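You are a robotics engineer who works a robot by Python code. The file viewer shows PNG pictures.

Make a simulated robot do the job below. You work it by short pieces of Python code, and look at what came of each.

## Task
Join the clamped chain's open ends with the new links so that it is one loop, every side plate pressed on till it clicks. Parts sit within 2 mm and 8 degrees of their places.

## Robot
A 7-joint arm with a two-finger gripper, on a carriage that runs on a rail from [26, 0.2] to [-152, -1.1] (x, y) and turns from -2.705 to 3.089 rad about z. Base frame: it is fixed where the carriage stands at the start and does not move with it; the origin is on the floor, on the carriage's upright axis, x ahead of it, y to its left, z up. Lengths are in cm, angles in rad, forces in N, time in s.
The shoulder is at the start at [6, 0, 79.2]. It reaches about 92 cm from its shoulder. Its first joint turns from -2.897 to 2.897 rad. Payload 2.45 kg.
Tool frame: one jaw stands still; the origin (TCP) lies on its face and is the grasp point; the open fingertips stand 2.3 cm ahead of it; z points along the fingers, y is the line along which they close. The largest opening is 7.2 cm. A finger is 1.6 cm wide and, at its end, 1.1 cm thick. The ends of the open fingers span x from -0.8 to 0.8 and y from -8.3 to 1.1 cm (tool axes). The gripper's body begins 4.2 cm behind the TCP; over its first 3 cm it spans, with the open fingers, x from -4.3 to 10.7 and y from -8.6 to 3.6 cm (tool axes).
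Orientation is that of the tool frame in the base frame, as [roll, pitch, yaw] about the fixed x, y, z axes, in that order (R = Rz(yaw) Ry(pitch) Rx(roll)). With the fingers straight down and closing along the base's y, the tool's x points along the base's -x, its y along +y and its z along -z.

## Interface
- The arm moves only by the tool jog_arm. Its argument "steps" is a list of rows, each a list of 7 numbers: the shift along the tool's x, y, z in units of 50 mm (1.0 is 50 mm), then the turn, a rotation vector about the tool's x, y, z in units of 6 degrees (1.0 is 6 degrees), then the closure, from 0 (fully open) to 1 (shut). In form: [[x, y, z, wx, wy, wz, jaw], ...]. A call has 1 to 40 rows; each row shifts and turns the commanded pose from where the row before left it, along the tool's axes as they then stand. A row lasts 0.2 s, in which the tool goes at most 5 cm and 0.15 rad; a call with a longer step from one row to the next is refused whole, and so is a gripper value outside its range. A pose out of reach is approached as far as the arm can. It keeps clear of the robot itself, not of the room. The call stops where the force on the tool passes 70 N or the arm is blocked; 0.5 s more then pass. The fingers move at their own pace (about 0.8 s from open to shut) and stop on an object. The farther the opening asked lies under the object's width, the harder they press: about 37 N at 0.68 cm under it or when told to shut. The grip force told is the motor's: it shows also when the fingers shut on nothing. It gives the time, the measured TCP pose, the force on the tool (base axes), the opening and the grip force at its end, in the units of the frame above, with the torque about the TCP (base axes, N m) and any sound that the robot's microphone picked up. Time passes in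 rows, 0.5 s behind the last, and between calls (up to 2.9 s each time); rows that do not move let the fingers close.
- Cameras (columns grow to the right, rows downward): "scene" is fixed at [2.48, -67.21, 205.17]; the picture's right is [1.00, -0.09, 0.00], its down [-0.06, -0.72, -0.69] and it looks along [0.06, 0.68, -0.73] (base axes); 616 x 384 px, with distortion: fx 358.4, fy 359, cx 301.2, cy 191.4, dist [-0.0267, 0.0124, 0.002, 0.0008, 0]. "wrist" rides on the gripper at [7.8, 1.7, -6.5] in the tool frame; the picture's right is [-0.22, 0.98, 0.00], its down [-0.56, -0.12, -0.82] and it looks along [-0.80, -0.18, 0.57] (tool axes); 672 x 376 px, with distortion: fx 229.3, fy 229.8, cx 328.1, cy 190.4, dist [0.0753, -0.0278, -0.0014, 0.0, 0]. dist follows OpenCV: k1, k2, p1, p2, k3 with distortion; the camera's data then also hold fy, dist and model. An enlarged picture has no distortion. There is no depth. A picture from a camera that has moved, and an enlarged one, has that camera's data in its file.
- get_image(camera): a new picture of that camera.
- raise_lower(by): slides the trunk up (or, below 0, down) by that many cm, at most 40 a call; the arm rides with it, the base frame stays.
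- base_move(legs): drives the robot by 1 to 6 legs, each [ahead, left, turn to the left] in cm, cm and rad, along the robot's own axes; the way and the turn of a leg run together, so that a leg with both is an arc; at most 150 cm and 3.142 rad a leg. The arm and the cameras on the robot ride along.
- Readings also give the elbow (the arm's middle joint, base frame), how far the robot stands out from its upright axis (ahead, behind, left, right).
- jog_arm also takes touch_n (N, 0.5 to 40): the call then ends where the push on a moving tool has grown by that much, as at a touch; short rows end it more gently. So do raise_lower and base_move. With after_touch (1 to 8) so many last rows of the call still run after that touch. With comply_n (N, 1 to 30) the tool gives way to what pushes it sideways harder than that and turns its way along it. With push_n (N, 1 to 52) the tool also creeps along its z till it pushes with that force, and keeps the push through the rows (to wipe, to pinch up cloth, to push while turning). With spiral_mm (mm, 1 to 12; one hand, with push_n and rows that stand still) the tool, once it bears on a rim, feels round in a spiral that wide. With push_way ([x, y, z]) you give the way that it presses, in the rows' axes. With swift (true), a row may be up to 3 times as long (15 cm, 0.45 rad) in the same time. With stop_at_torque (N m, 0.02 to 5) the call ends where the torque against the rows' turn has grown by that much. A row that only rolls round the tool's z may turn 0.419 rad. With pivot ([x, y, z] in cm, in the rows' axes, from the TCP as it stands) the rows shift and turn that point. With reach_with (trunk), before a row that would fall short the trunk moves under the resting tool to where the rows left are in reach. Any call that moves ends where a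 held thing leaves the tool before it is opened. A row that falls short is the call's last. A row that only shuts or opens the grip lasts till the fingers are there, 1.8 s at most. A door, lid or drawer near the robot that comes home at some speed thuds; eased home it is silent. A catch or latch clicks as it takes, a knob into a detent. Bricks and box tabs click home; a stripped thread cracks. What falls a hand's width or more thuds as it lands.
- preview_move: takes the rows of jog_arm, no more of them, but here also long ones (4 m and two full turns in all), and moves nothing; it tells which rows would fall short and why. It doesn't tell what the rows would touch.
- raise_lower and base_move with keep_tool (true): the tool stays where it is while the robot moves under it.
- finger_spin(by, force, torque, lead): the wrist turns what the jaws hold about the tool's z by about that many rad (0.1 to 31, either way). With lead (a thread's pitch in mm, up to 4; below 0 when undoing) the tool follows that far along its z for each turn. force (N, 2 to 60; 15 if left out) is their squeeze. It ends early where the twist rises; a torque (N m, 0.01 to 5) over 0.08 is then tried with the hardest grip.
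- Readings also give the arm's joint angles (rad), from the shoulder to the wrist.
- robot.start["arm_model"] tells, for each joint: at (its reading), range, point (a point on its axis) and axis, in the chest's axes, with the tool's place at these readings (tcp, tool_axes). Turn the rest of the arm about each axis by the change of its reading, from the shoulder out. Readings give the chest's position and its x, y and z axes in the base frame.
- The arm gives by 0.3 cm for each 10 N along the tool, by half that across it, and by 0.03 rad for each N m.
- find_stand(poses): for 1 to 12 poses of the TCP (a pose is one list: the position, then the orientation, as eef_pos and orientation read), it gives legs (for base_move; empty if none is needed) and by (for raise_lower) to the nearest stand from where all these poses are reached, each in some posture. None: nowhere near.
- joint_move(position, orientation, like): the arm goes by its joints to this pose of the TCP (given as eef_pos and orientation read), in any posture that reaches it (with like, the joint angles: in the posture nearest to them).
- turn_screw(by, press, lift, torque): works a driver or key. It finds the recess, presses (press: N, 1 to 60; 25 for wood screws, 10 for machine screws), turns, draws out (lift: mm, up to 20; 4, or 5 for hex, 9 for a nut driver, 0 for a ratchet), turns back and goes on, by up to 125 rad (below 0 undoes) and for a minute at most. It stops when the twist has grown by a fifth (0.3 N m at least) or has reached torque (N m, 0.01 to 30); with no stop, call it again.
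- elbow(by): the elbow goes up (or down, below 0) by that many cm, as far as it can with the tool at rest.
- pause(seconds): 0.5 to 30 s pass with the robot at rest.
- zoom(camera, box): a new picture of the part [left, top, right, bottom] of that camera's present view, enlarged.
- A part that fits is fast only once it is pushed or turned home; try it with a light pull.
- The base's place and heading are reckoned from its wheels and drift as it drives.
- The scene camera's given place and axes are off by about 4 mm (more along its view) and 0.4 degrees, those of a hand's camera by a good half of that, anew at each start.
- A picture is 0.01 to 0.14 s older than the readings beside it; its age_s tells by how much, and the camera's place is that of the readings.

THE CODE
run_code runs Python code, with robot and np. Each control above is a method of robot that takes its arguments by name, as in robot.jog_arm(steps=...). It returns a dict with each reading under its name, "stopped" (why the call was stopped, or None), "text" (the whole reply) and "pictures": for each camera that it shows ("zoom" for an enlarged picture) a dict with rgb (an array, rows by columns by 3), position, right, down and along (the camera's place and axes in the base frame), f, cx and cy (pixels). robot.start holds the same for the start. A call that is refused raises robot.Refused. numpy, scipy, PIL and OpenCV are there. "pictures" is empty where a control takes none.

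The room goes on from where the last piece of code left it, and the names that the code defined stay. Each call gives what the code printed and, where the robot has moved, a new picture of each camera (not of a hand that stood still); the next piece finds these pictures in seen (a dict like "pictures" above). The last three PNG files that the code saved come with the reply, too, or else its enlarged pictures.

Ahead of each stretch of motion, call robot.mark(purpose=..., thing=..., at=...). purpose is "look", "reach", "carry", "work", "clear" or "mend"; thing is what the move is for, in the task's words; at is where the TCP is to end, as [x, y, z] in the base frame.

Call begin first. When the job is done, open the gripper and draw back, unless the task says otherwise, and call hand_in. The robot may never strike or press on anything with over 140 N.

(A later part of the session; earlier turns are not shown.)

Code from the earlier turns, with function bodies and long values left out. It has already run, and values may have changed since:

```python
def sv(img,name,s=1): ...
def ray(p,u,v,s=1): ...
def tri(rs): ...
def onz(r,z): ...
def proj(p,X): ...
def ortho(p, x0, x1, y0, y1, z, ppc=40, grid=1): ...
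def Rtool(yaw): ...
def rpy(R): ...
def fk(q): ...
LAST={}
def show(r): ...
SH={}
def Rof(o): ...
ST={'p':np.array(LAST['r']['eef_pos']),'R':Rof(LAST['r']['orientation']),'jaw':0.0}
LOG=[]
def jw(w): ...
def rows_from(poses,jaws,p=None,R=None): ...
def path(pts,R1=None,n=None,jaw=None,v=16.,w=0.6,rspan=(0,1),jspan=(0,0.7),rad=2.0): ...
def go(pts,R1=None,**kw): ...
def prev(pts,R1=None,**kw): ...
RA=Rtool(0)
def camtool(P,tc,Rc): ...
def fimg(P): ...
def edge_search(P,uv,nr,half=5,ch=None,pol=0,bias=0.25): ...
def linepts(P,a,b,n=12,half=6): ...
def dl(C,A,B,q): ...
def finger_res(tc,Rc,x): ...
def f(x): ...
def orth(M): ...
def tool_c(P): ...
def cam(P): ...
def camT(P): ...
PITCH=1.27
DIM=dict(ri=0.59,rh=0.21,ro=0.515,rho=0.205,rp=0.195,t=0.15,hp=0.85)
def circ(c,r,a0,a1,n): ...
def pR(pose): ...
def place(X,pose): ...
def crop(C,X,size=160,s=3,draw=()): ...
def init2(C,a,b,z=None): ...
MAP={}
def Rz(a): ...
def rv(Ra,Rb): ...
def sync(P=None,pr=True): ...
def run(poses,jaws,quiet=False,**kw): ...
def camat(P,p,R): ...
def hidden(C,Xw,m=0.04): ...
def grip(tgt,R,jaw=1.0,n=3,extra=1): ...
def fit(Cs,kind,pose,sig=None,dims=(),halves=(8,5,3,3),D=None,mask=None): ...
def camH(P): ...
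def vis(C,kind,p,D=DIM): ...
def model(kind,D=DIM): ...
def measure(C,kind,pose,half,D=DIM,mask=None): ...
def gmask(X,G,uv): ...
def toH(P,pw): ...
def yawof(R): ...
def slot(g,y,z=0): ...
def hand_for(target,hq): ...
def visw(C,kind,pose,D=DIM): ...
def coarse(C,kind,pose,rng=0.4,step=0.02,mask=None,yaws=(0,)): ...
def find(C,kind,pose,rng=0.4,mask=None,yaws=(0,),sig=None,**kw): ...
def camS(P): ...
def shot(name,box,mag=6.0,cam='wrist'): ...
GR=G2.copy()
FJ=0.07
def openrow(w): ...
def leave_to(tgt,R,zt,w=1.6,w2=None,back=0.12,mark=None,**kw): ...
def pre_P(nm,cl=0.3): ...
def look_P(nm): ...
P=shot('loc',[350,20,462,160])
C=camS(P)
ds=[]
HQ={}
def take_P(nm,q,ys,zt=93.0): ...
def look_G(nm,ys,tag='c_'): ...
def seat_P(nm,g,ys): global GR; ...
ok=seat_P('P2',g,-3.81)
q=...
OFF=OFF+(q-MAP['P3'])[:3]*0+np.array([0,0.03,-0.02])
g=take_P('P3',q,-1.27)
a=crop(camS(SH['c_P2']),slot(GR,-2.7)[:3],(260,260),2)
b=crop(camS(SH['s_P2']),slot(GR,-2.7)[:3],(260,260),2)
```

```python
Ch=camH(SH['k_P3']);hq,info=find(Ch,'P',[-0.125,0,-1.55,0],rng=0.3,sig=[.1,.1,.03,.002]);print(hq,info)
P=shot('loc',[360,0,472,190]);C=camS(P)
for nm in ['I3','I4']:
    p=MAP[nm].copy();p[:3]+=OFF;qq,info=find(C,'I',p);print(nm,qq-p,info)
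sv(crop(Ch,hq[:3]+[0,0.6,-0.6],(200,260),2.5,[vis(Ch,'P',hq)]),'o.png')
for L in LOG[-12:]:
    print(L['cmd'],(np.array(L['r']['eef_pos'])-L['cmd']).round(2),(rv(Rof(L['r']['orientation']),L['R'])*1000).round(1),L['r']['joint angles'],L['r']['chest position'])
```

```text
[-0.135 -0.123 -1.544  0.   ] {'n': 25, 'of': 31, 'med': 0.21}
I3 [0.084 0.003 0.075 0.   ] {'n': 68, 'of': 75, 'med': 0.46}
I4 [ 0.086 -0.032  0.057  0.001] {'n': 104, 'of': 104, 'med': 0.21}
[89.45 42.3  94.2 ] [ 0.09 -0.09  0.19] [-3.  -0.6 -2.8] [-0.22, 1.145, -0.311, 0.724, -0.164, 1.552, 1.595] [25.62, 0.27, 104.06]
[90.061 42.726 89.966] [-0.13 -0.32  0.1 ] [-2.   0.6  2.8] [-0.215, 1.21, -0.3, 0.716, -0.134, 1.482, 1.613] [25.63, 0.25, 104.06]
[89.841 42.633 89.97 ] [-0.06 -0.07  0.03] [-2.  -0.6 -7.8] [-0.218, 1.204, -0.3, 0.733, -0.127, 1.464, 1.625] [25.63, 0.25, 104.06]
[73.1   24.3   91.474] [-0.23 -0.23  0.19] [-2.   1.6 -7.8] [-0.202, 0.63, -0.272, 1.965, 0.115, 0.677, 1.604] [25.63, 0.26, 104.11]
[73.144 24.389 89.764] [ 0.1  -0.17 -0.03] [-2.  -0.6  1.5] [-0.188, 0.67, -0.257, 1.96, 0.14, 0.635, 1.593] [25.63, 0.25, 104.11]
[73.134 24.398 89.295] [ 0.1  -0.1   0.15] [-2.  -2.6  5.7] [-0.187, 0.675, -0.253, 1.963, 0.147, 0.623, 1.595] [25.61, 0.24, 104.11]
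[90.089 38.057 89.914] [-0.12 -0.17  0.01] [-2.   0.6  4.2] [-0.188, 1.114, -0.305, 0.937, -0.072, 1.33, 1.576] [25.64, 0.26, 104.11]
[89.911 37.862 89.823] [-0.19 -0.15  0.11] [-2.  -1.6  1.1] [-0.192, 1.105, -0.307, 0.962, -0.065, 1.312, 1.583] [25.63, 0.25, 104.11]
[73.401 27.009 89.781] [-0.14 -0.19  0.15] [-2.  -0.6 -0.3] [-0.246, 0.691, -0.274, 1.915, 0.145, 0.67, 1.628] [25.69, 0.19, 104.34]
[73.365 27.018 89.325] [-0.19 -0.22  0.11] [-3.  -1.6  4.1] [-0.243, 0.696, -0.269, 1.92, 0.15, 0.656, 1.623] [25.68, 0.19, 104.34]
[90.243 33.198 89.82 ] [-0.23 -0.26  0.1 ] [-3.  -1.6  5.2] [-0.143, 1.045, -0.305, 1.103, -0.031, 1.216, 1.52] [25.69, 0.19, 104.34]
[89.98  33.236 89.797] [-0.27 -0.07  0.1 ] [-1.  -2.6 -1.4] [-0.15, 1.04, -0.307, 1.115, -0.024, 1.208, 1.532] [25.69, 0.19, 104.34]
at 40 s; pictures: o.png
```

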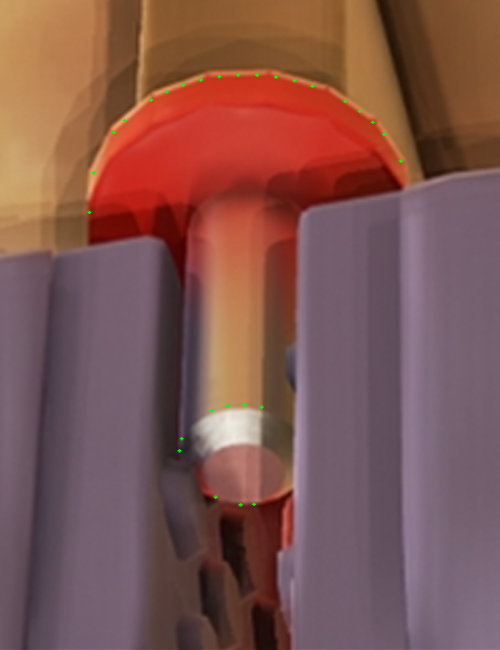

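```python
def carry_P(nm,ys,zt=93.0):
    pt,Rt=hand_for(slot(GR,ys,1.12),HQ[nm]);tg=pt+[0.03,0,0.45]
    robot.mark(purpose='carry',thing='pin link '+nm[1],at=pt.tolist())
    go([np.r_[ST['p'][:2],zt],np.r_[tg[:2],zt-0.5],tg],Rt,rad=1.3)
    return look_G(nm,ys)
def look_G(nm,ys,tag='c_'):
    P=shot(tag+nm,[250,0,380,150]);C=camS(P);g,info=find(C,'G',GR,mask=gmask);print('groove',g,info,'d',g-GR)
    print('  tilt',fit(C,'G',np.r_[g,0,0],sig=[1,1,1,1,.05,.05],halves=(3,3),mask=gmask)[0])
    hq,info=fit(camH(P),'P',HQ[nm],sig=[1,1,.03,.002],halves=(5,3,3));print('held',hq,info);HQ[nm]=hq
    pt,Rt=hand_for(slot(g,ys,1.12),hq);print('to go',pt-ST['p'],rv(Rt,ST['R']))
    sv(crop(C,slot(g,ys+2.3)[:3],(400,640),0.8,[vis(C,'G',g)]),'o.png');return g
def seat_P(nm,g,ys,dx=0.02):
    global GR
    GR=g.copy();pt,Rt=hand_for(slot(g,ys,1.12),HQ[nm]);pt=pt+[dx,0,0]
    poses,jaws=path([pt+[0,0,0.25],pt-[0,0,0.04]],Rt,n=4,rad=0.1);poses+=[poses[-1]]*2;jaws+=[jaws[-1]]*2
    run(poses,jaws)
    P=shot('s_'+nm,[250,0,380,150]);g3,info=find(camS(P),'G',g,mask=gmask);hq,_=fit(camH(P),'P',HQ[nm],sig=[1,1,.01,.002],halves=(5,3,3))
    print('  tilt',fit(camS(P),'G',np.r_[g3,0,0],sig=[1,1,1,1,.05,.05],halves=(3,3),mask=gmask)[0])
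    pt,Rt=hand_for(slot(g3,ys,1.12),hq);e=ST['p']-pt;print('seated, off by',e,info)
    return abs(e[2])<0.06 and np.abs(e[:2]).max()<0.09
HQ['P3'],info=find(Ch,'P',[-0.125,-0.04,-1.485,0],rng=0.2,sig=[.1,.1,.01,.002]);print(HQ['P3'],info)
g=carry_P('P3',-1.27)
if np.abs(g-GR)[:3].max()<0.2 and seat_P('P3',g,-1.27):
    t,R=pre_P('P4');leave_to(t,R,92.2,mark=('pin link 3','pin link 4'));q=look_P('P4')
```

```text
[-0.119 -0.079 -1.485 -0.   ] {'n': 25, 'of': 29, 'med': 0.31}
t 42.6 F [0.7, 0.6, 0.1] M [-0.04, 0.03, 0.0] w 0.4 g 34.1 j4 1.871 cz 104.32  
groove [73.348 30.814 86.589  0.004] {'n': 56, 'of': 59, 'med': 0.34} d [ 0.14   0.023 -0.141 -0.005]
  tilt [73.353 30.832 86.614  0.003  0.007  0.002]
held [-0.107 -0.073 -1.478 -0.   ] {'n': 27, 'of': 30, 'med': 0.21}
to go [ 0.092  0.016 -0.598] [ 0.    -0.    -0.005]
t 43.9 F [-0.3, -0.3, 5.8] M [0.01, 0.0, -0.02] w 0.4 g 34.9 j4 1.871 cz 104.32  ['mean force: [-0.34, -0.29, 5.04]']
  tilt [73.386 30.812 86.573  0.007  0.003 -0.   ]
seated, off by [-0.025  0.003 -0.016] {'n': 50, 'of': 55, 'med': 0.34}
t 47.7 F [0.6, 0.0, 0.5] M [0.01, 0.0, 0.05] w 1.63 g 0.2 j4 1.216 cz 104.32  
P4 [89.845 28.517 88.227  0.006] {'n': 60, 'of': 65, 'med': 0.31} d [-0.017 -0.033 -0.023 -0.002]
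at 48 s; pictures: scene, wrist, o.png
```

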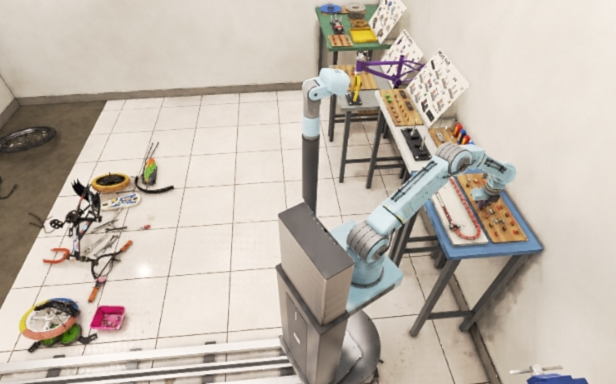

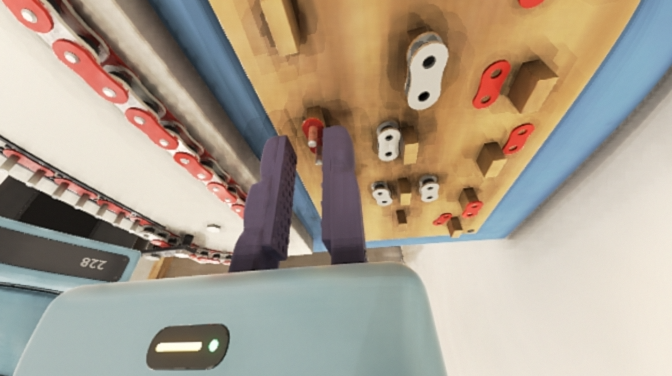

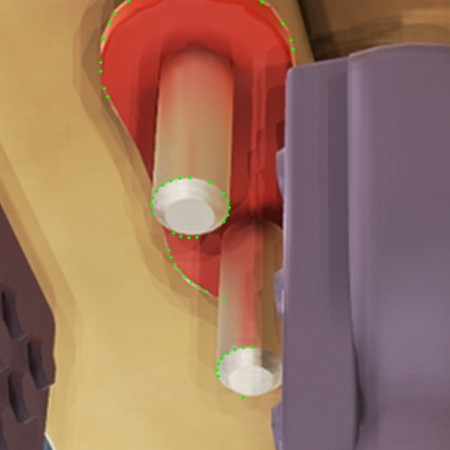

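```python
def loc(names,tag,pr=True):
    """offset of the map against the commanded frame, from parts that lie still"""
    P0=dict(f=229.3,cx=328.1,cy=190.4,width=LAST['r']['gripper_width'],rgb=np.zeros((4,4,3),np.uint8));C0=camat(P0,ST['p'],ST['R']);ds=[]
    for nm in names:
        p=MAP[nm].copy();p[:3]+=OFF;u,v=proj(C0,p[:3])[0]
        P=shot(f'l_{tag}_{nm}',[u-56,v-40,u+56,v+40]);qq,info=find(camS(P),nm[0],p,rng=0.3)
        if info['n']>30: ds.append((qq-p)[:3])
        if pr: print('  loc',nm,qq-p,info)
    return np.mean(ds,0)
def take_P(nm,q,nb):
    d0=loc(nb,'a'+nm,False)
    t,R=hand_for(q,np.array([FJ-0.195-0.04,0,-1.55,0]));t=t+R[:,1]*0.03+[0,0,0.04]
    grip(t,R);d1=loc(nb,'b'+nm,False);print('hand moved off by',d0-d1)
    z=q[2]+(d1-d0)[2]-ST['p'][2]
    P=shot('k_'+nm,[262,95,374,158]);hq,info=find(camH(P),'P',[-0.125,0,z,0],rng=0.24,sig=[.1,.1,.01,.002]);print('held',hq,info);HQ[nm]=hq
    return 0.3<LAST['r']['gripper_width']<0.5 and info['n']>12 and abs(hq[1])<0.15
if take_P('P4',q,['I5']):
    g=carry_P('P4',1.27)
    if np.abs(g-GR)[:3].max()<0.25 and seat_P('P4',g,1.27):
        t,R=pre_P('P5');leave_to(t,R,92.2,mark=('pin link 4','pin link 5'));q=look_P('P5')
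```

```text
t 49.2 F [0.4, -0.3, -0.1] M [0.01, 0.04, 0.0] w 0.41 g 34.1 j4 1.234 cz 104.32  ['mean force: [-0.13, -0.15, -0.22]']
hand moved off by [-0.062 -0.004 -0.033]
held [-0.119 -0.041 -1.556  0.   ] {'n': 29, 'of': 34, 'med': 0.28}
t 52.1 F [1.2, 0.7, -0.3] M [-0.02, -0.01, -0.01] w 0.41 g 34.2 j4 1.813 cz 104.3  
groove [73.341 30.736 86.617  0.009] {'n': 56, 'of': 59, 'med': 0.31} d [-0.007 -0.078  0.028  0.004]
  tilt [73.339 30.747 86.616  0.007  0.006  0.004]
held [-0.111 -0.026 -1.541  0.   ] {'n': 33, 'of': 36, 'med': 0.31}
to go [-0.051 -0.092 -0.437] [-0.     0.     0.004]
t 53.4 F [-2.0, 0.0, 4.7] M [0.0, 0.02, -0.01] w 0.41 g 34.0 j4 1.815 cz 104.31  ['mean force: [-1.57, -0.5, 5.26]']
  tilt [73.334 30.723 86.569  0.002  0.004  0.004]
seated, off by [0.017 0.018 0.009] {'n': 51, 'of': 56, 'med': 0.41}
t 57.4 F [-0.1, -0.3, -0.3] M [0.02, 0.01, 0.05] w 1.58 g 0.1 j4 1.306 cz 104.3  
P5 [89.854 23.761 88.207  0.003] {'n': 55, 'of': 67, 'med': 0.31} d [-0.059 -0.118 -0.043 -0.005]
at 57 s; pictures: scene, wrist, o.png
```

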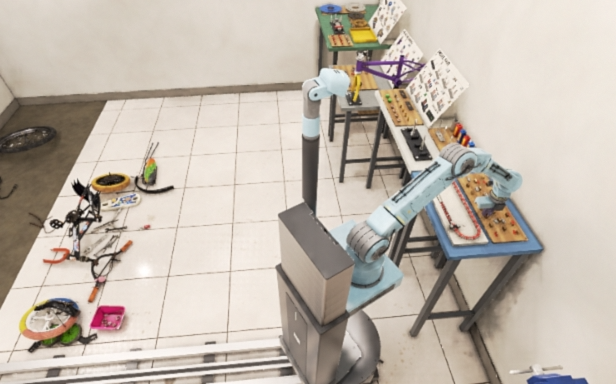

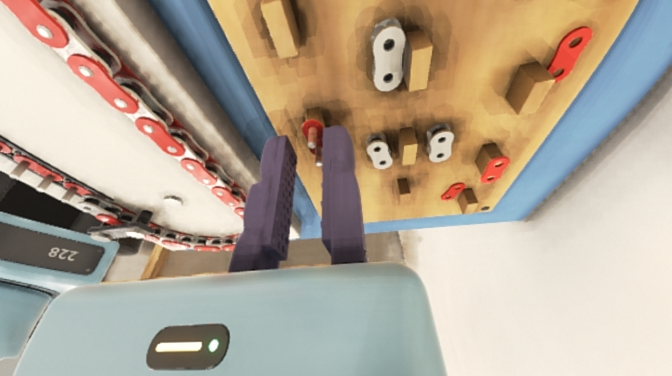

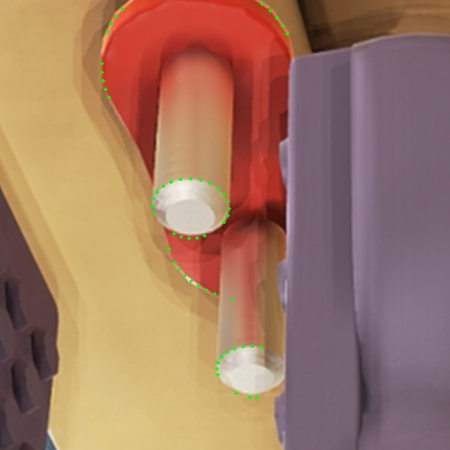

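```python
P=shot('t5',[350,0,610,225])
MAP['P6']=np.array([90.0,14.92,86.99,-0.177])
if take_P('P5',q,['I6']):
    g=carry_P('P5',3.81)
    if np.abs(g-GR)[:3].max()<0.25 and seat_P('P5',g,3.81,dx=0.0):
        t,R=pre_P('P6',0.35);leave_to(t+[0,0,0.1],R,92.2,mark=('pin link 5','pin link 6'));q=look_P('P6')
```

```text
t 58.9 F [-0.3, 0.0, -0.1] M [0.0, 0.05, -0.01] w 0.38 g 34.3 j4 1.325 cz 104.3  ['mean force: [0.16, 0.09, 0.09]']
hand moved off by [-0.033 -0.006 -0.069]
held [-0.114 -0.028 -1.521  0.   ] {'n': 32, 'of': 36, 'med': 0.33}
t 62.1 F [0.4, 0.1, 0.5] M [0.01, 0.0, 0.0] w 0.38 g 34.0 j4 1.758 cz 104.31  
groove [73.282 30.713 86.802  0.004] {'n': 54, 'of': 54, 'med': 0.23} d [-0.058 -0.023  0.185 -0.005]
  tilt [73.282 30.722 86.801  0.003  0.003 -0.003]
held [-0.107 -0.016 -1.507  0.   ] {'n': 33, 'of': 36, 'med': 0.27}
to go [-0.076 -0.036 -0.278] [ 0.    -0.    -0.005]
t 63.4 F [-1.1, 0.0, 2.7] M [-0.03, 0.02, -0.01] w 0.38 g 34.7 j4 1.763 cz 104.31  ['mean force: [-0.5, -0.04, 2.01]']
  tilt [73.291 30.748 86.727 -0.002  0.003  0.003]
seated, off by [-0.03  -0.026  0.032] {'n': 47, 'of': 52, 'med': 0.29}
t 68.1 F [-0.6, 0.3, 0.4] M [-0.01, 0.03, 0.03] w 1.59 g 0.0 j4 1.417 cz 104.11  
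P6 [90.232 14.698 86.768 -0.179] {'n': 57, 'of': 62, 'med': 0.31} d [ 0.129 -0.062 -0.108 -0.002]
at 68 s; pictures: scene, wrist, o.png
```

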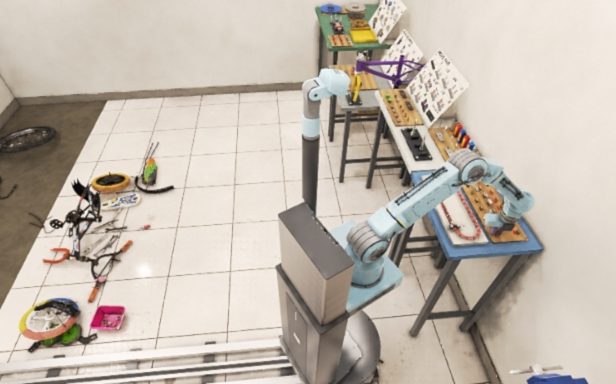

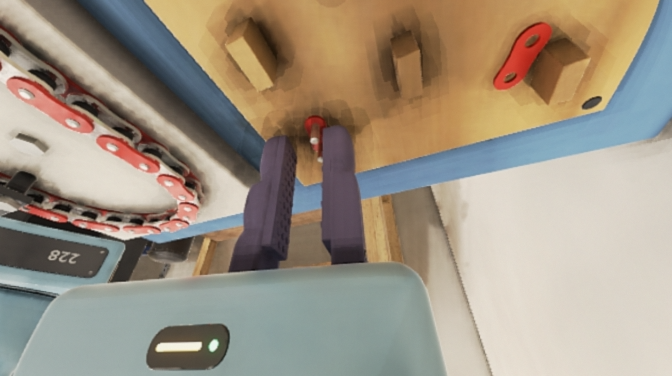

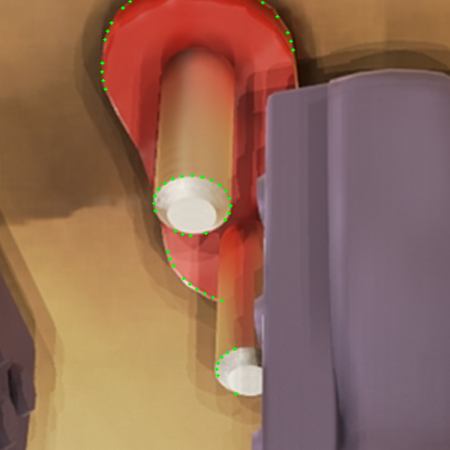

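```python
P=shot('t6',[370,0,620,130])
OFF=OFF+np.array([0.03,-0.05,-0.05])
if take_P('P6',q,['S8']):
    GR[2]=86.72
    nm,ys='P6',6.35
    pt,Rt=hand_for(slot(GR,ys,1.12),HQ[nm]);tg=pt+[0.0,0,0.5]
    robot.mark(purpose='carry',thing='pin link 6',at=pt.tolist())
    go([np.r_[ST['p'][:2],92.8],np.r_[tg[:2],92.5],tg],Rt,rad=1.3)
    g=look_G(nm,ys);sv(SH['c_P6']['rgb'],'chk.png')
```

```text
t 69.6 F [0.4, 0.8, 0.3] M [0.0, 0.01, -0.02] w 0.42 g 34.6 j4 1.429 cz 104.11  ['mean force: [-0.05, 0.05, 0.22]']
hand moved off by [-0.004  0.055 -0.071]
held [-0.136 -0.131 -1.517  0.   ] {'n': 24, 'of': 29, 'med': 0.18}
t 73.5 F [0.7, -0.3, -0.4] M [-0.01, 0.06, 0.0] w 0.42 g 34.8 j4 1.691 cz 104.11  
groove [73.069 30.624 86.624 -0.022] {'n': 15, 'of': 16, 'med': 0.18} d [-0.214 -0.089 -0.096 -0.026]
  tilt [73.048 30.616 86.584 -0.025  0.004  0.003]
held [-0.119 -0.12  -1.499  0.   ] {'n': 26, 'of': 30, 'med': 0.34}
to go [-0.062 -0.105 -0.615] [ 0.    -0.    -0.026]
at 74 s; pictures: scene, wrist, o.png, chk.png
```

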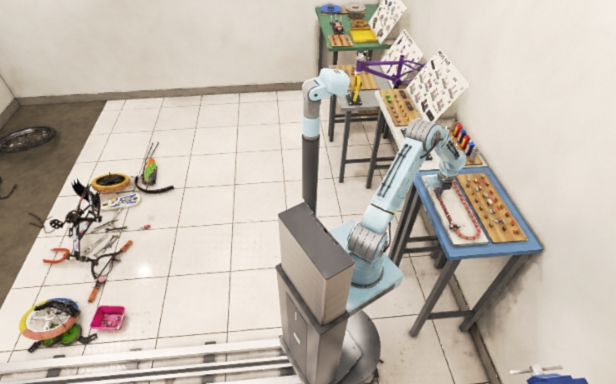

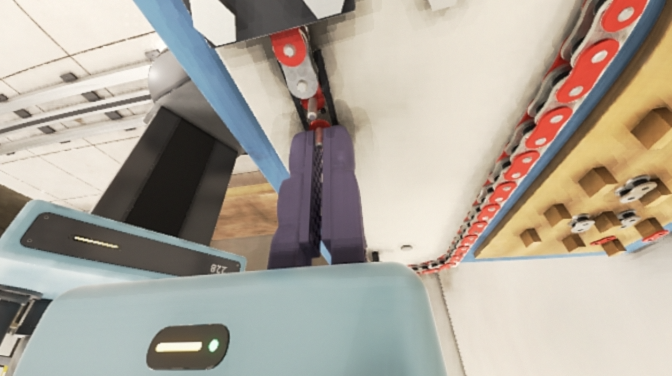

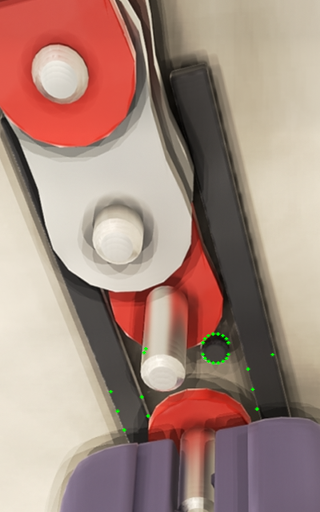

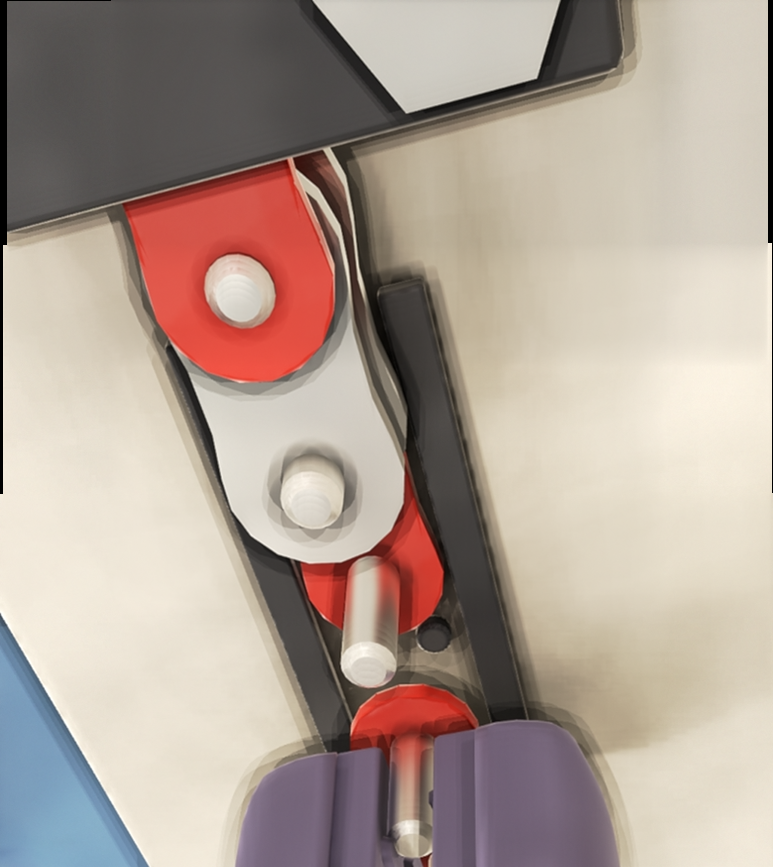

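```python
RED=[1,-1.2,0]
GS={0:(RED,-1),1:([1,-1.0,0],1),2:([0,.3,.7],0),4:(RED,-1),5:([.3,.3,.4],0),6:([.6,.2,.2],1),7:([.6,.2,.2],1),8:([.6,.2,.2],1),9:([.6,.2,.2],1),11:([0,.3,.7],-1),12:([.3,.3,.4],1),13:([.3,.3,.4],0),14:([0,.3,.7],0)}
def VIS(G,fac):
    return np.select([G==0,G==1,G==2,G==4,G==5,G==6,G==7,G==8,G==9,G==13],[fac<0.05,fac>-0.05,fac>-0.35,(fac>0.05)*0.6,(fac<-0.55)*0.7,fac<=0,fac>0,(fac<=0)*0.6,(fac>0)*0.6,fac>0.1],1.0)
DIM.update(zi=0.87,zs=1.0,hi=0.74)
def pack(L): return np.vstack([l[0][0] for l in L]),np.vstack([l[0][1] for l in L]),np.concatenate([np.full(len(l[0][0]),l[1]) for l in L])
def m_pin(y,z,D): return [(circ([0,y,z],D['rp'],0,360,24),2),(circ([0,y,z+D['ht']],D['rt'],0,360,20),5)]
def m_lobe(y,z,r,s,g): return [(circ([0,y,z],r,-5,185,30) if s>0 else circ([0,y,z],r,175,365,30),g)]
def m_lobes(y,z,r,g): return m_lobe(y+PITCH/2,z,r,1,g)+m_lobe(y-PITCH/2,z,r,-1,g)
def m_holes(y,z,r,g): return [(circ([0,y+s*PITCH/2,z],r,0,360,24),g) for s in(1,-1)]
def m_rails(D,y0,y1,which=(0,1,2,3)):
    ys=np.arange(y0,y1,0.25);L=[]
    for i,(x,n) in enumerate([(-D['xo'],-1),(-D['xi'],1),(D['xi'],-1),(D['xo'],1)]):
        if i in which:
            N=np.tile([n,0,0.],(len(ys),1));L+=[((np.c_[0*ys+x,ys,0*ys+D['hr']],N),8),((np.c_[0*ys+x,ys,0*ys],N),9)]
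    return L
def m_pegs(D,ks): return [(circ([s*D['a'],k*2*PITCH,z],D['rg'],0,360,16),g) for k in ks for s in(-1,1) for z,g in((D['hg'],6),(0,7))]
MODELS={
'I':lambda D:m_lobes(0,0,D['ri'],11)+m_holes(0,0,D['rh'],12),
'S':lambda D:m_lobes(0,0,D['ro'],0)+m_holes(0,0,D['rho'],1)+m_lobes(0,-D['t'],D['ro'],4),
'P':lambda D:m_pin(PITCH/2,0,D)+m_pin(-PITCH/2,0,D)+m_lobes(0,-D['hp'],D['ro'],0)+m_lobes(0,-D['hp']-D['t'],D['ro'],4),
'G':lambda D:m_pegs(D,range(-3,4))+m_rails(D,-7.4,7.4),
'E':lambda D:m_pegs(D,[3])+m_rails(D,6,9.6,(0,3))+m_pin(6.5*PITCH,D['t']+D['hp'],D)+m_lobe(6.5*PITCH,D['t'],D['ro'],-1,0)+m_lobe(7.5*PITCH,D['zi'],D['ri'],-1,11)+m_lobe(8.5*PITCH,D['zs'],D['ro'],-1,0)+m_pin(7.5*PITCH,D['t']+D['hp'],D)+m_pin(8.5*PITCH,D['t']+D['hp'],D)}
def model(kind,D=DIM): return pack(MODELS[kind](D))
def visw(C,kind,pose,D=DIM):
    X,N,G=model(kind,D);Xw=place(X,pose);Nw=N@pR(pose).T
    view=(C['position']-Xw);view/=np.linalg.norm(view,axis=1)[:,None];fac=(view*Nw).sum(1)
    w=VIS(G,fac)*((Xw-C['position'])@C['along']>1)
    uv=proj(C,Xw);tg=proj(C,Xw+0.01*np.cross(pR(pose)[:,2],Nw))-uv;nr=np.c_[tg[:,1],-tg[:,0]];nr/=np.linalg.norm(nr,axis=1)[:,None]
    nr*=np.sign(((proj(C,Xw+0.01*Nw)-uv)*nr).sum(1))[:,None]
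    H,W=C['rgb'].shape[:2];w=w*((uv[:,0]>12)&(uv[:,0]<W-12)&(uv[:,1]>12)&(uv[:,1]<H-12))
    return X,G,Xw,uv,nr,w*~hidden(C,Xw)
def measure(C,kind,pose,half,D=DIM,mask=None):
    X,G,Xw,uv,nr,w=visw(C,kind,pose,D);off=np.zeros(len(X));g=off.copy()
    for k in np.unique(G):
        m=G==k;off[m],g[m]=edge_search(C,uv[m],nr[m],half,*GS[k])
    w=w*np.clip(g/8,0,1)*(g>2)
    if mask is not None: w=w*mask(X,G,uv)
    return uv+off[:,None]*nr,nr,w
class _S(dict):
    def __missing__(s,k): return GS
SPEC=_S()
def gmask(X,G,uv): return np.where((G==8)|(G==9),0.35,1.0)
C=camS(SH['c_P6']);g0=GR+[-0.06,-0.09,-0.1,0]
g=coarse(C,'E',g0,mask=gmask);ge,info=fit(C,'E',g,halves=(10,8,5,3,3),mask=gmask,dims=('zi','zs'));print(ge,info,ge-GR)
D=dict(DIM);D.update(zi=info['zi'],zs=info['zs'])
print(fit(C,'E',np.r_[ge,0.004,0.002],sig=[1,1,1,1,.0001,.0001],halves=(3,3),mask=gmask,dims=('zi','zs'),D=D))
pt,Rt=hand_for(slot(ge,6.35,1.12),HQ['P6']);print('to go',pt-ST['p'],rv(Rt,ST['R']))
sv(crop(C,slot(ge,9.0,0.5)[:3],(420,620),1.6,[vis(C,'E',ge,D)]),'o.png')
```

```text
[73.354 30.71  86.793  0.012] {'n': 123, 'of': 140, 'med': 0.31, 'zi': 0.9188, 'zs': 1.0832} [ 0.072 -0.002  0.073  0.009]
(array([73.355, 30.726, 86.776,  0.012,  0.004,  0.002]), {'n': 118, 'of': 130, 'med': 0.32, 'zi': 0.9164, 'zs': 1.0809})
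to go [-0.001 -0.013 -0.446] [ 0.    -0.     0.009]
at 74 s; pictures: o.png
```

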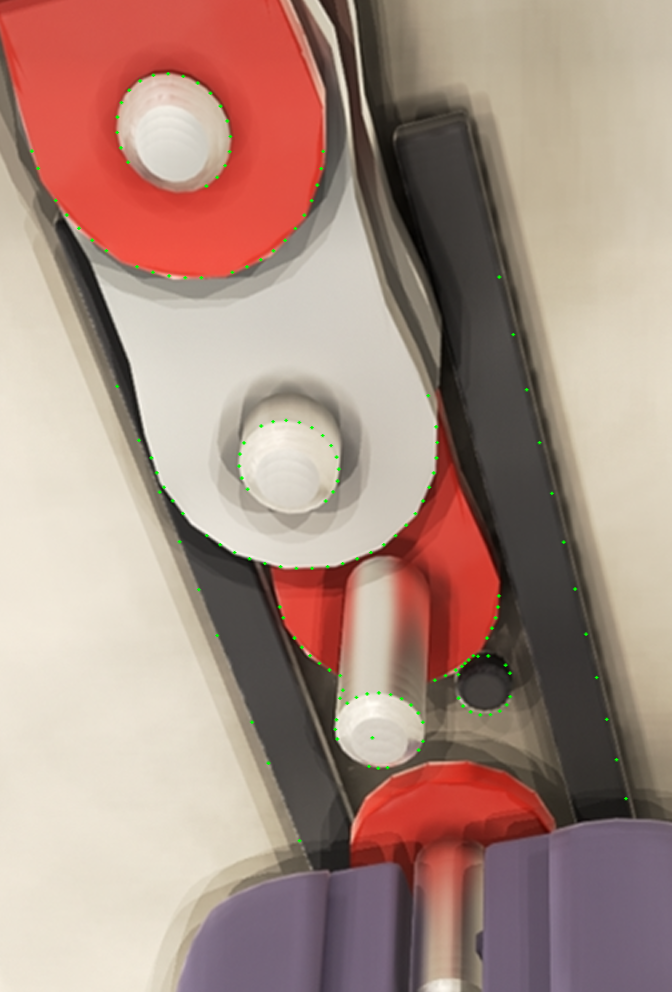

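```python
DIM.update(zi=0.917,zs=1.081)
ge[3]=0.008;ge=fit(C,'E',ge,sig=[1,1,1,.0005],halves=(3,3),mask=gmask)[0];print(ge)
pt,Rt=hand_for(slot(ge,6.35,1.12),HQ['P6']);pt=pt+[0.01,0,0]
poses,jaws=path([pt+[0,0,0.25],pt-[0,0,0.05]],Rt,n=4,rad=0.1);poses+=[poses[-1]]*2;jaws+=[jaws[-1]]*2
run(poses,jaws)
P=shot('s_P6',[250,0,380,150]);g3,info=find(camS(P),'E',ge,rng=0.2,mask=gmask);pt,Rt=hand_for(slot(g3,6.35,1.12),HQ['P6']);e=ST['p']-pt;print('seated, off by',e,info)
GR=np.array([73.32,30.73,86.72,0.006])
def look(nm,tag='g_',box=(255,85,375,175),rng=0.4,p=None,sz=(420,420),**kw):
    P=shot(tag+nm,list(box));C=camS(P)
    if p is None: p=MAP[nm].copy();p[:3]+=OFF
    q,info=find(C,nm[0],p,rng=rng,sig=[1,1,.3,.2,.3,.3],**kw);print(nm,q,info,'d',q-p)
    sv(crop(C,q[:3]-[0,0,0.2],sz,1.2,[vis(C,nm[0],q)]),'o.png');return q
def mp(nm): p=MAP[nm].copy();p[:3]+=OFF;return p
if abs(e[2])<0.07 and np.abs(e[:2]).max()<0.09:
    OFF=np.array([0.11,-0.2,-0.11])
    t,R=hand_for(mp('I4'),np.array([FJ-0.5765-0.35,0,-1.9,0]));leave_to(t,R,92.0,w=1.6,w2=2.3,jspan=(0.25,1),mark=('pin link 6','inner link 1'));q=look('I4')
```

```text
[73.321 30.648 86.686  0.008]
t 74.8 F [-0.7, 0.6, 1.6] M [0.02, 0.02, -0.01] w 0.42 g 34.4 j4 1.695 cz 104.11  ['mean force: [-0.05, 0.39, 1.75]']
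seated, off by [ 0.001 -0.067 -0.067] {'n': 118, 'of': 136, 'med': 0.33}
t 78.9 F [-0.8, -1.4, -0.1] M [0.0, -0.01, 0.01] w 2.27 g 0.1 j4 0.824 cz 104.11  
I4 [94.571 30.864 87.93   0.003] {'n': 94, 'of': 94, 'med': 0.24} d [ 0.072  0.027  0.018 -0.002]
at 79 s; pictures: scene, wrist, o.png
```

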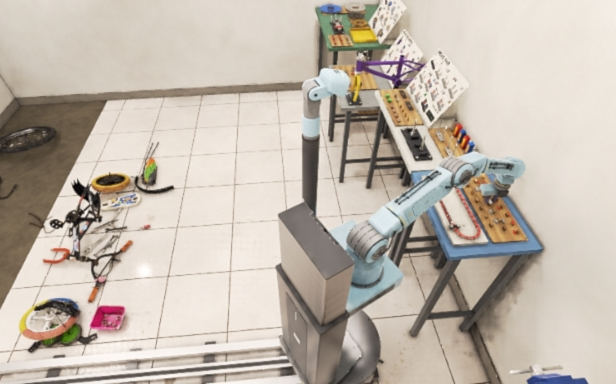

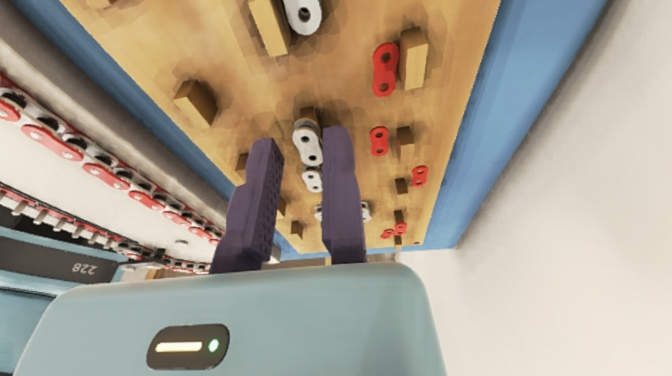

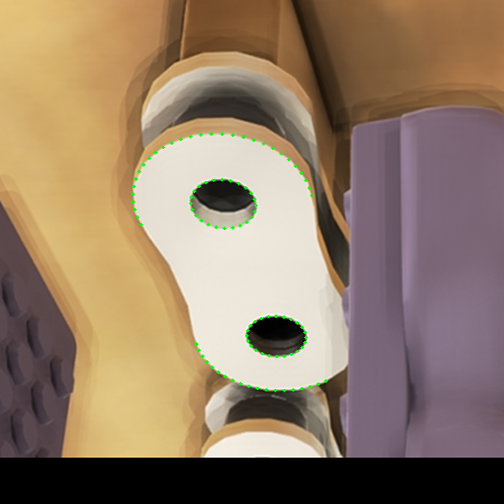

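```python
P=shot('chk',[0,175,200,280]);sv(P['rgb'],'chk.png')
P=shot('t4',[350,20,470,255])
t,R=hand_for(q,np.array([FJ-0.5765-0.05,0,-1.86,0]));t=t+R[:,1]*0.04+[0,0,0.05]
grip(t,R)
def held(nm,h0,tag='k_',box=(255,90,375,170),rng=0.24,sig=(.2,.2,.1,.05,.05,.05),Rh=None,pic=True):
    P=shot(tag+nm,list(box));Ch=camat(P,np.zeros(3),RA if Rh is None else Rh)
    hq,info=find(Ch,nm[0],h0,rng=rng,sig=sig);print('held',hq,info)
    if pic: sv(crop(Ch,hq[:3]-[0,0,0.1],(360,360),1.4,[vis(Ch,nm[0],hq)]),'o.png')
    return hq,info
HQ['I4'],info=held('I4',[FJ-0.5765,0,-1.86,0,0,0])
print(fit(camH(SH['k_I4']),'I',HQ['I4'][:4],halves=(3,3)))
```

```text
t 80.4 F [-0.2, 0.0, -0.5] M [0.03, -0.01, 0.02] w 1.09 g 37.6 j4 0.833 cz 104.11  ['mean force: [0.09, 0.2, -0.07]']
held [-0.525  0.086 -1.852 -0.017 -0.001 -0.003] {'n': 78, 'of': 79, 'med': 0.21}
(array([-0.524,  0.09 , -1.848, -0.017]), {'n': 77, 'of': 78, 'med': 0.23})
at 80 s; pictures: scene, wrist, chk.png, o.png
```

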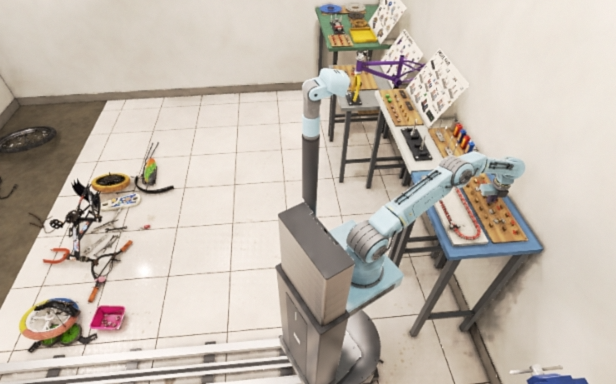

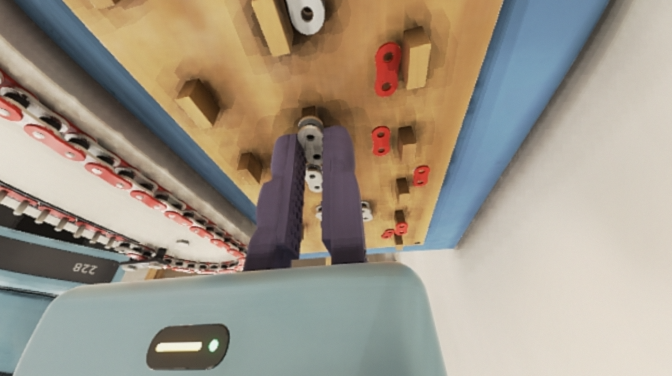

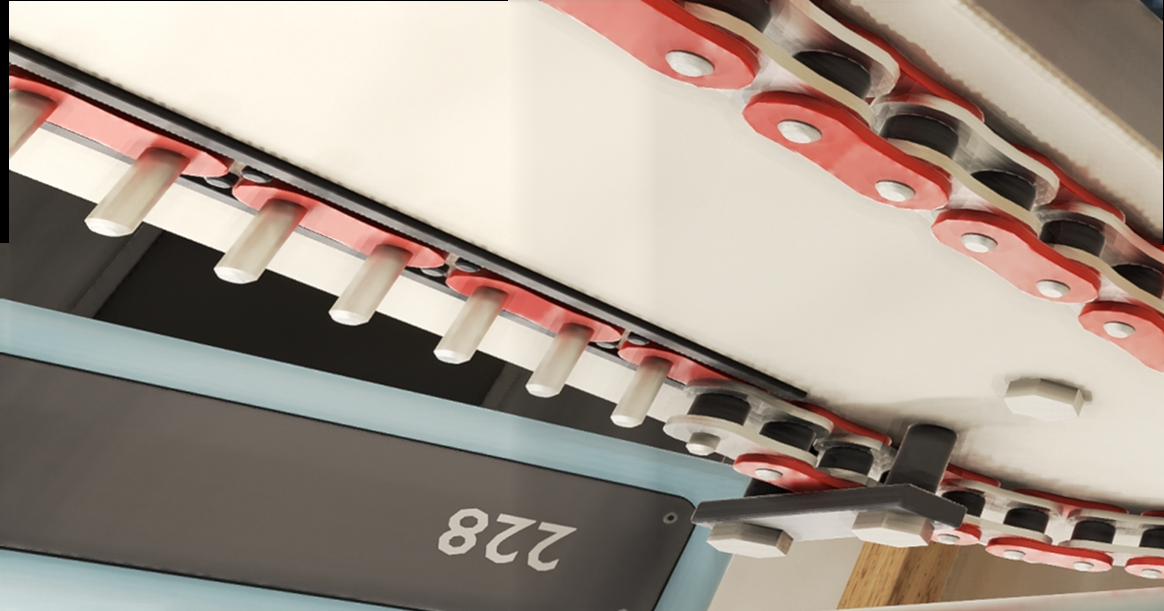

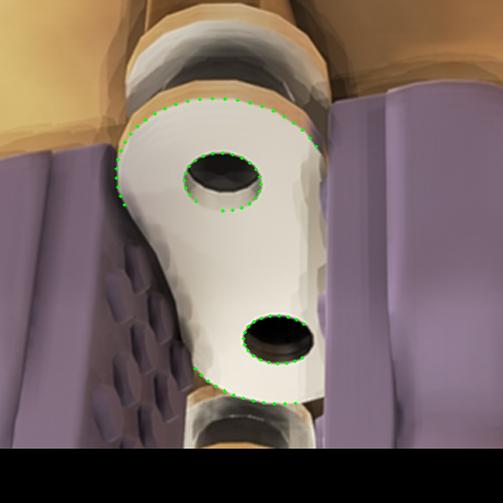

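```python
HQ['I4']=np.array([-0.524,0.088,-1.85,-0.017])
T=slot(GR,-7.62,1.21+2.4+0.76);pt,Rt=hand_for(T,HQ['I4'])
robot.mark(purpose='carry',thing='inner link 1',at=(pt-[0,0,3.45]).tolist())
go([np.r_[ST['p'][:2],93.2],pt+[0,0,0.8],pt],Rt,rad=1.5)
P=shot('c_I4',[255,0,385,170]);C=camS(P);sv(P['rgb'],'chk.png')
g,info=find(C,'G',GR,mask=lambda X,G,uv:np.where(G>=8,np.where(np.abs(X[:,0])>0.7,0.5,0),1.0));print(g,info,g-GR)
for ys in [-8.89,-6.35,-3.81]:
    p=slot(g,ys,1.12);q,info=find(C,'P',p,rng=0.12,sig=[1,1,.1,.1]);print(ys,q-p,info)
```

```text
t 83.6 F [-0.3, 0.4, -0.1] M [-0.01, 0.01, -0.01] w 1.09 g 37.2 j4 1.957 cz 104.21  
[73.306 30.736 86.659  0.002] {'n': 37, 'of': 39, 'med': 0.39} [-0.014  0.006 -0.061 -0.004]
-8.89 [-0.063  0.016  0.048 -0.107] {'n': 38, 'of': 43, 'med': 0.23}
-6.35 [-0.042 -0.011  0.024  0.   ] {'n': 68, 'of': 74, 'med': 0.2}
-3.81 [-0.036  0.03   0.036  0.002] {'n': 52, 'of': 54, 'med': 0.19}
at 84 s; pictures: scene, wrist, chk.png
```

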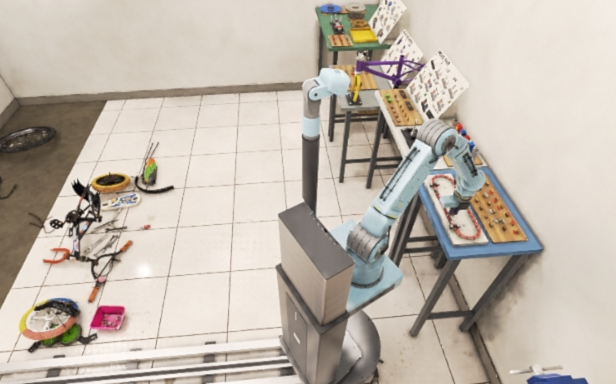

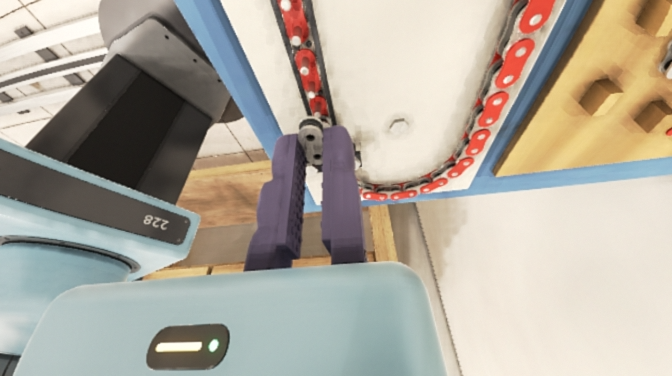

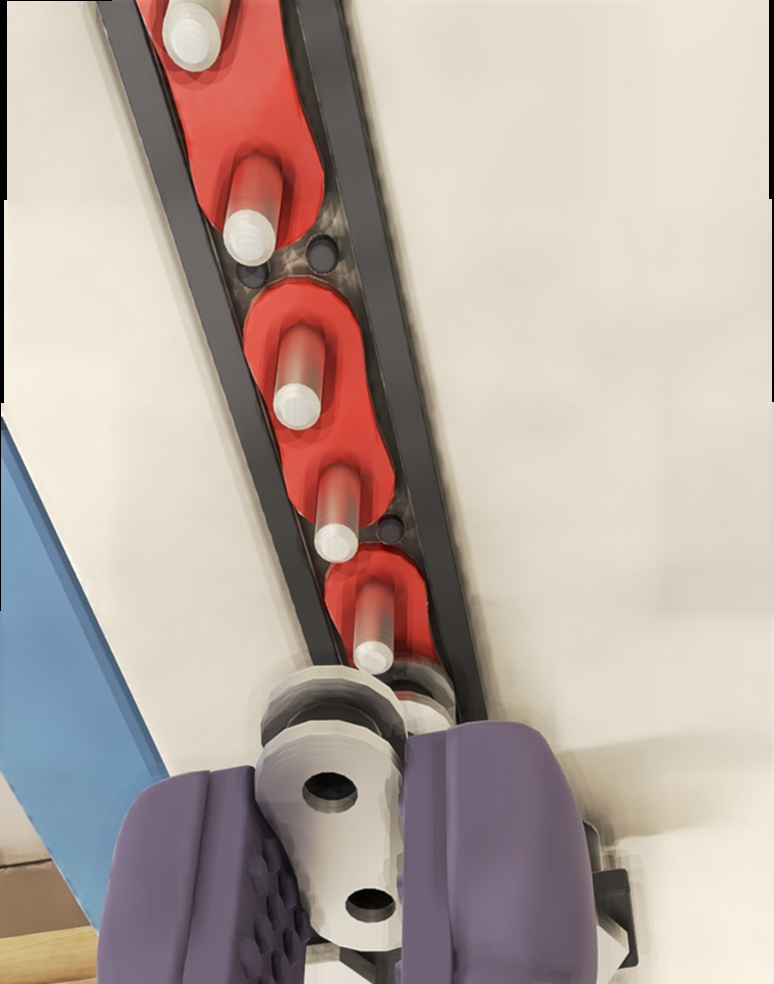

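```python
MODELS['p']=lambda D:m_pin(0,0,D)
def pinxy(C,X,rng=0.12):
    q,info=find(C,'p',np.r_[X,0],rng=rng,sig=[1,1,1e-4,1e-4]);return q[:3],info
def tog(g,X): return (np.array(X)-g[:3])@pR(g)
PINS={}   # index j: pin at y=(j+0.5)*pitch in the groove frame, j=-8..7 ; value = its true place in the groove frame
g=g.copy();g[2]+=0.025
for j in range(-7,-2):
    X,info=pinxy(C,slot(g,(j+.5)*PITCH,1.12)[:3]);PINS[j]=tog(g,X);print(j,PINS[j]-[0,(j+.5)*PITCH,1.12],info)
def pair(g,a,b,z):
    A,B=place(np.array([PINS[a],PINS[b]]),g);d=B-A;c=(A+B)/2
    return np.array([c[0],c[1],g[2]+z,np.arctan2(-d[0],d[1])])
hq,info=fit(camH(P),'I',HQ['I4'],halves=(4,3,3));print(hq,info)
hq,info=fit(camH(P),'I',np.r_[hq,0,0],halves=(3,3));print(hq,info)
gI=g.copy()
```

```text
-7 [ 0.001 -0.004  0.   ] {'n': 19, 'of': 19, 'med': 0.09}
-6 [-0.041 -0.011  0.   ] {'n': 17, 'of': 18, 'med': 0.11}
-5 [-0.041 -0.011  0.   ] {'n': 16, 'of': 16, 'med': 0.1}
-4 [-0.035  0.025 -0.   ] {'n': 19, 'of': 19, 'med': 0.16}
-3 [-0.039  0.028  0.   ] {'n': 18, 'of': 18, 'med': 0.11}
[-0.511  0.101 -1.841 -0.011] {'n': 67, 'of': 69, 'med': 0.26}
[-0.508  0.112 -1.828 -0.012  0.    -0.009] {'n': 66, 'of': 69, 'med': 0.26}
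at 84 s; pictures: none, as the robot has not moved
```

```python
HQ['I4']=np.array([-0.511,0.101,-1.841,-0.012])
def m_marks(js,D,lobes=()):
    L=[]
    for j in js:
        x,y,z=PINS[j];L+=[(circ([x,y,z],D['rp'],0,360,24),2),(circ([x,y,z+D['ht']],D['rt'],0,360,20),5)]
    return L
def relocate(C,g,js,rails=None,rng=0.2,tilt=False):
    MODELS['M']=lambda D:m_marks(js,D)+(m_rails(D,rails[0],rails[1],(0,3)) if rails else [])
    return find(C,'M',g,rng=rng,mask=gmask,sig=[1,1,1,0.003,.01,.01])
T=pair(gI,-7,-6,2.12);pt,Rt=hand_for(T,HQ['I4']);print(pt-ST['p'])
go([pt+[0,0,0.9],pt],Rt,v=4,rad=0.5,rspan=(0,0.6))
P=shot('d_I4',[255,0,385,170]);C=camS(P);g,info=relocate(C,gI,[-5,-4,-3],(-6.5,-2));print(g,info,g-gI)
hq,info=fit(camH(P),'I',HQ['I4'],halves=(4,3,3));print(hq,info)
pt,Rt=hand_for(pair(g,-7,-6,2.12),hq);print('to go',pt-ST['p'],rv(Rt,ST['R']))
sv(crop(C,slot(g,-5.3,1.1)[:3],(460,900),1.0,[vis(C,'M',g)]),'o.png')
```

```text
[-0.075 -0.003 -2.295]
t 85.4 F [0.0, 0.7, 0.8] M [0.01, -0.01, 0.01] w 1.09 g 36.8 j4 1.969 cz 104.21  
[73.331 30.738 86.704  0.003] {'n': 54, 'of': 56, 'med': 0.12} [0.025 0.003 0.02  0.001]
[-0.51   0.105 -1.837 -0.012] {'n': 64, 'of': 67, 'med': 0.26}
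to go [ 0.03  -0.001  0.016] [ 0. -0.  0.]
at 85 s; pictures: scene, wrist, o.png
```

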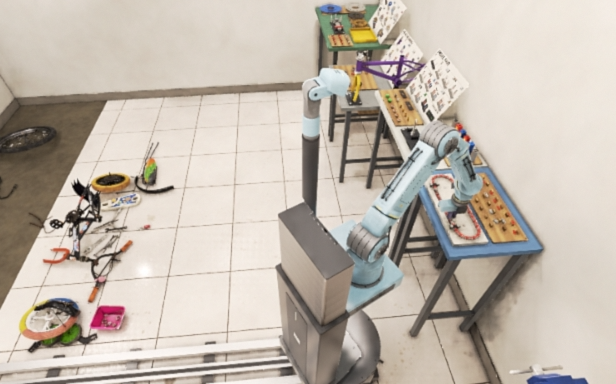

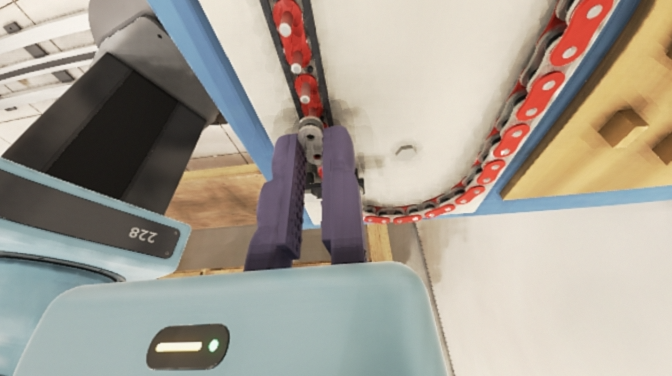

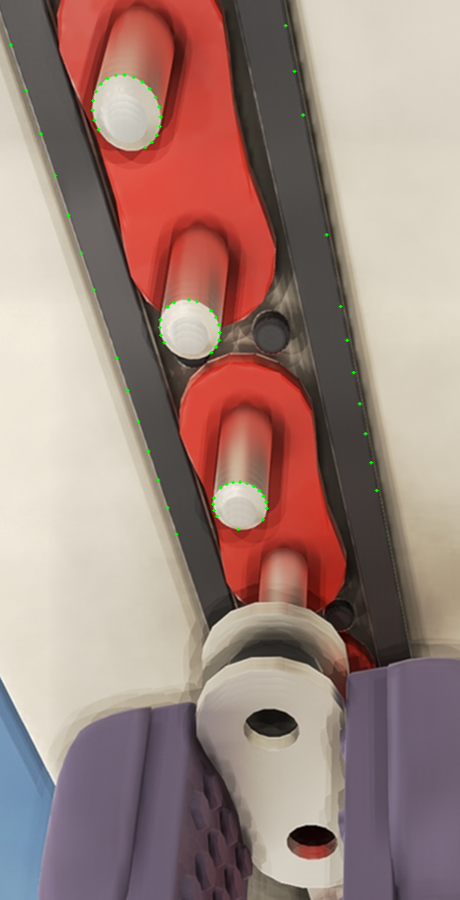

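```python
gI=g.copy();HQ['I4']=hq
pt2,_=hand_for(pair(g,-7,-6,0.87),hq)
zs=[0.0,-0.1,-0.2,-0.32,-0.5,-0.72,-0.95,-1.12,pt2[2]-pt[2]]
poses=[(pt+[0.005,0,z],Rt) for z in zs]+[(pt2+[0.005,0,0],Rt)]*2
r=run(poses,[1.0]*len(poses),touch_n=7);print(r['text'][:0])
P=shot('s_I4',[255,0,385,170]);C=camS(P);g,info=relocate(C,gI,[-4,-3],(-6.5,-2),rng=0.6);print(g,info,g-gI)
hq,info=fit(camH(P),'I',HQ['I4'],halves=(4,3,3));print(hq,info)
pt,Rt=hand_for(pair(g,-7,-6,0.88),hq);print('to go',pt-ST['p'],rv(Rt,ST['R']))
sv(crop(C,slot(g,-5.5,1.1)[:3],(460,700),1.2,[vis(C,'M',g)]),'o.png')
```

```text
t 87.8 F [0.2, 0.0, 2.0] M [0.02, 0.03, 0.0] w 1.09 g 36.7 j4 1.97 cz 104.22  ['mean force: [0.01, 0.32, 2.35]']

[73.335 30.721 86.64   0.004] {'n': 34, 'of': 36, 'med': 0.15} [ 0.004 -0.017 -0.064  0.001]
[-0.512  0.099 -1.844 -0.013] {'n': 50, 'of': 57, 'med': 0.28}
to go [ 0.01  -0.01  -0.047] [0.    0.    0.003]
at 88 s; pictures: scene, wrist, o.png
```

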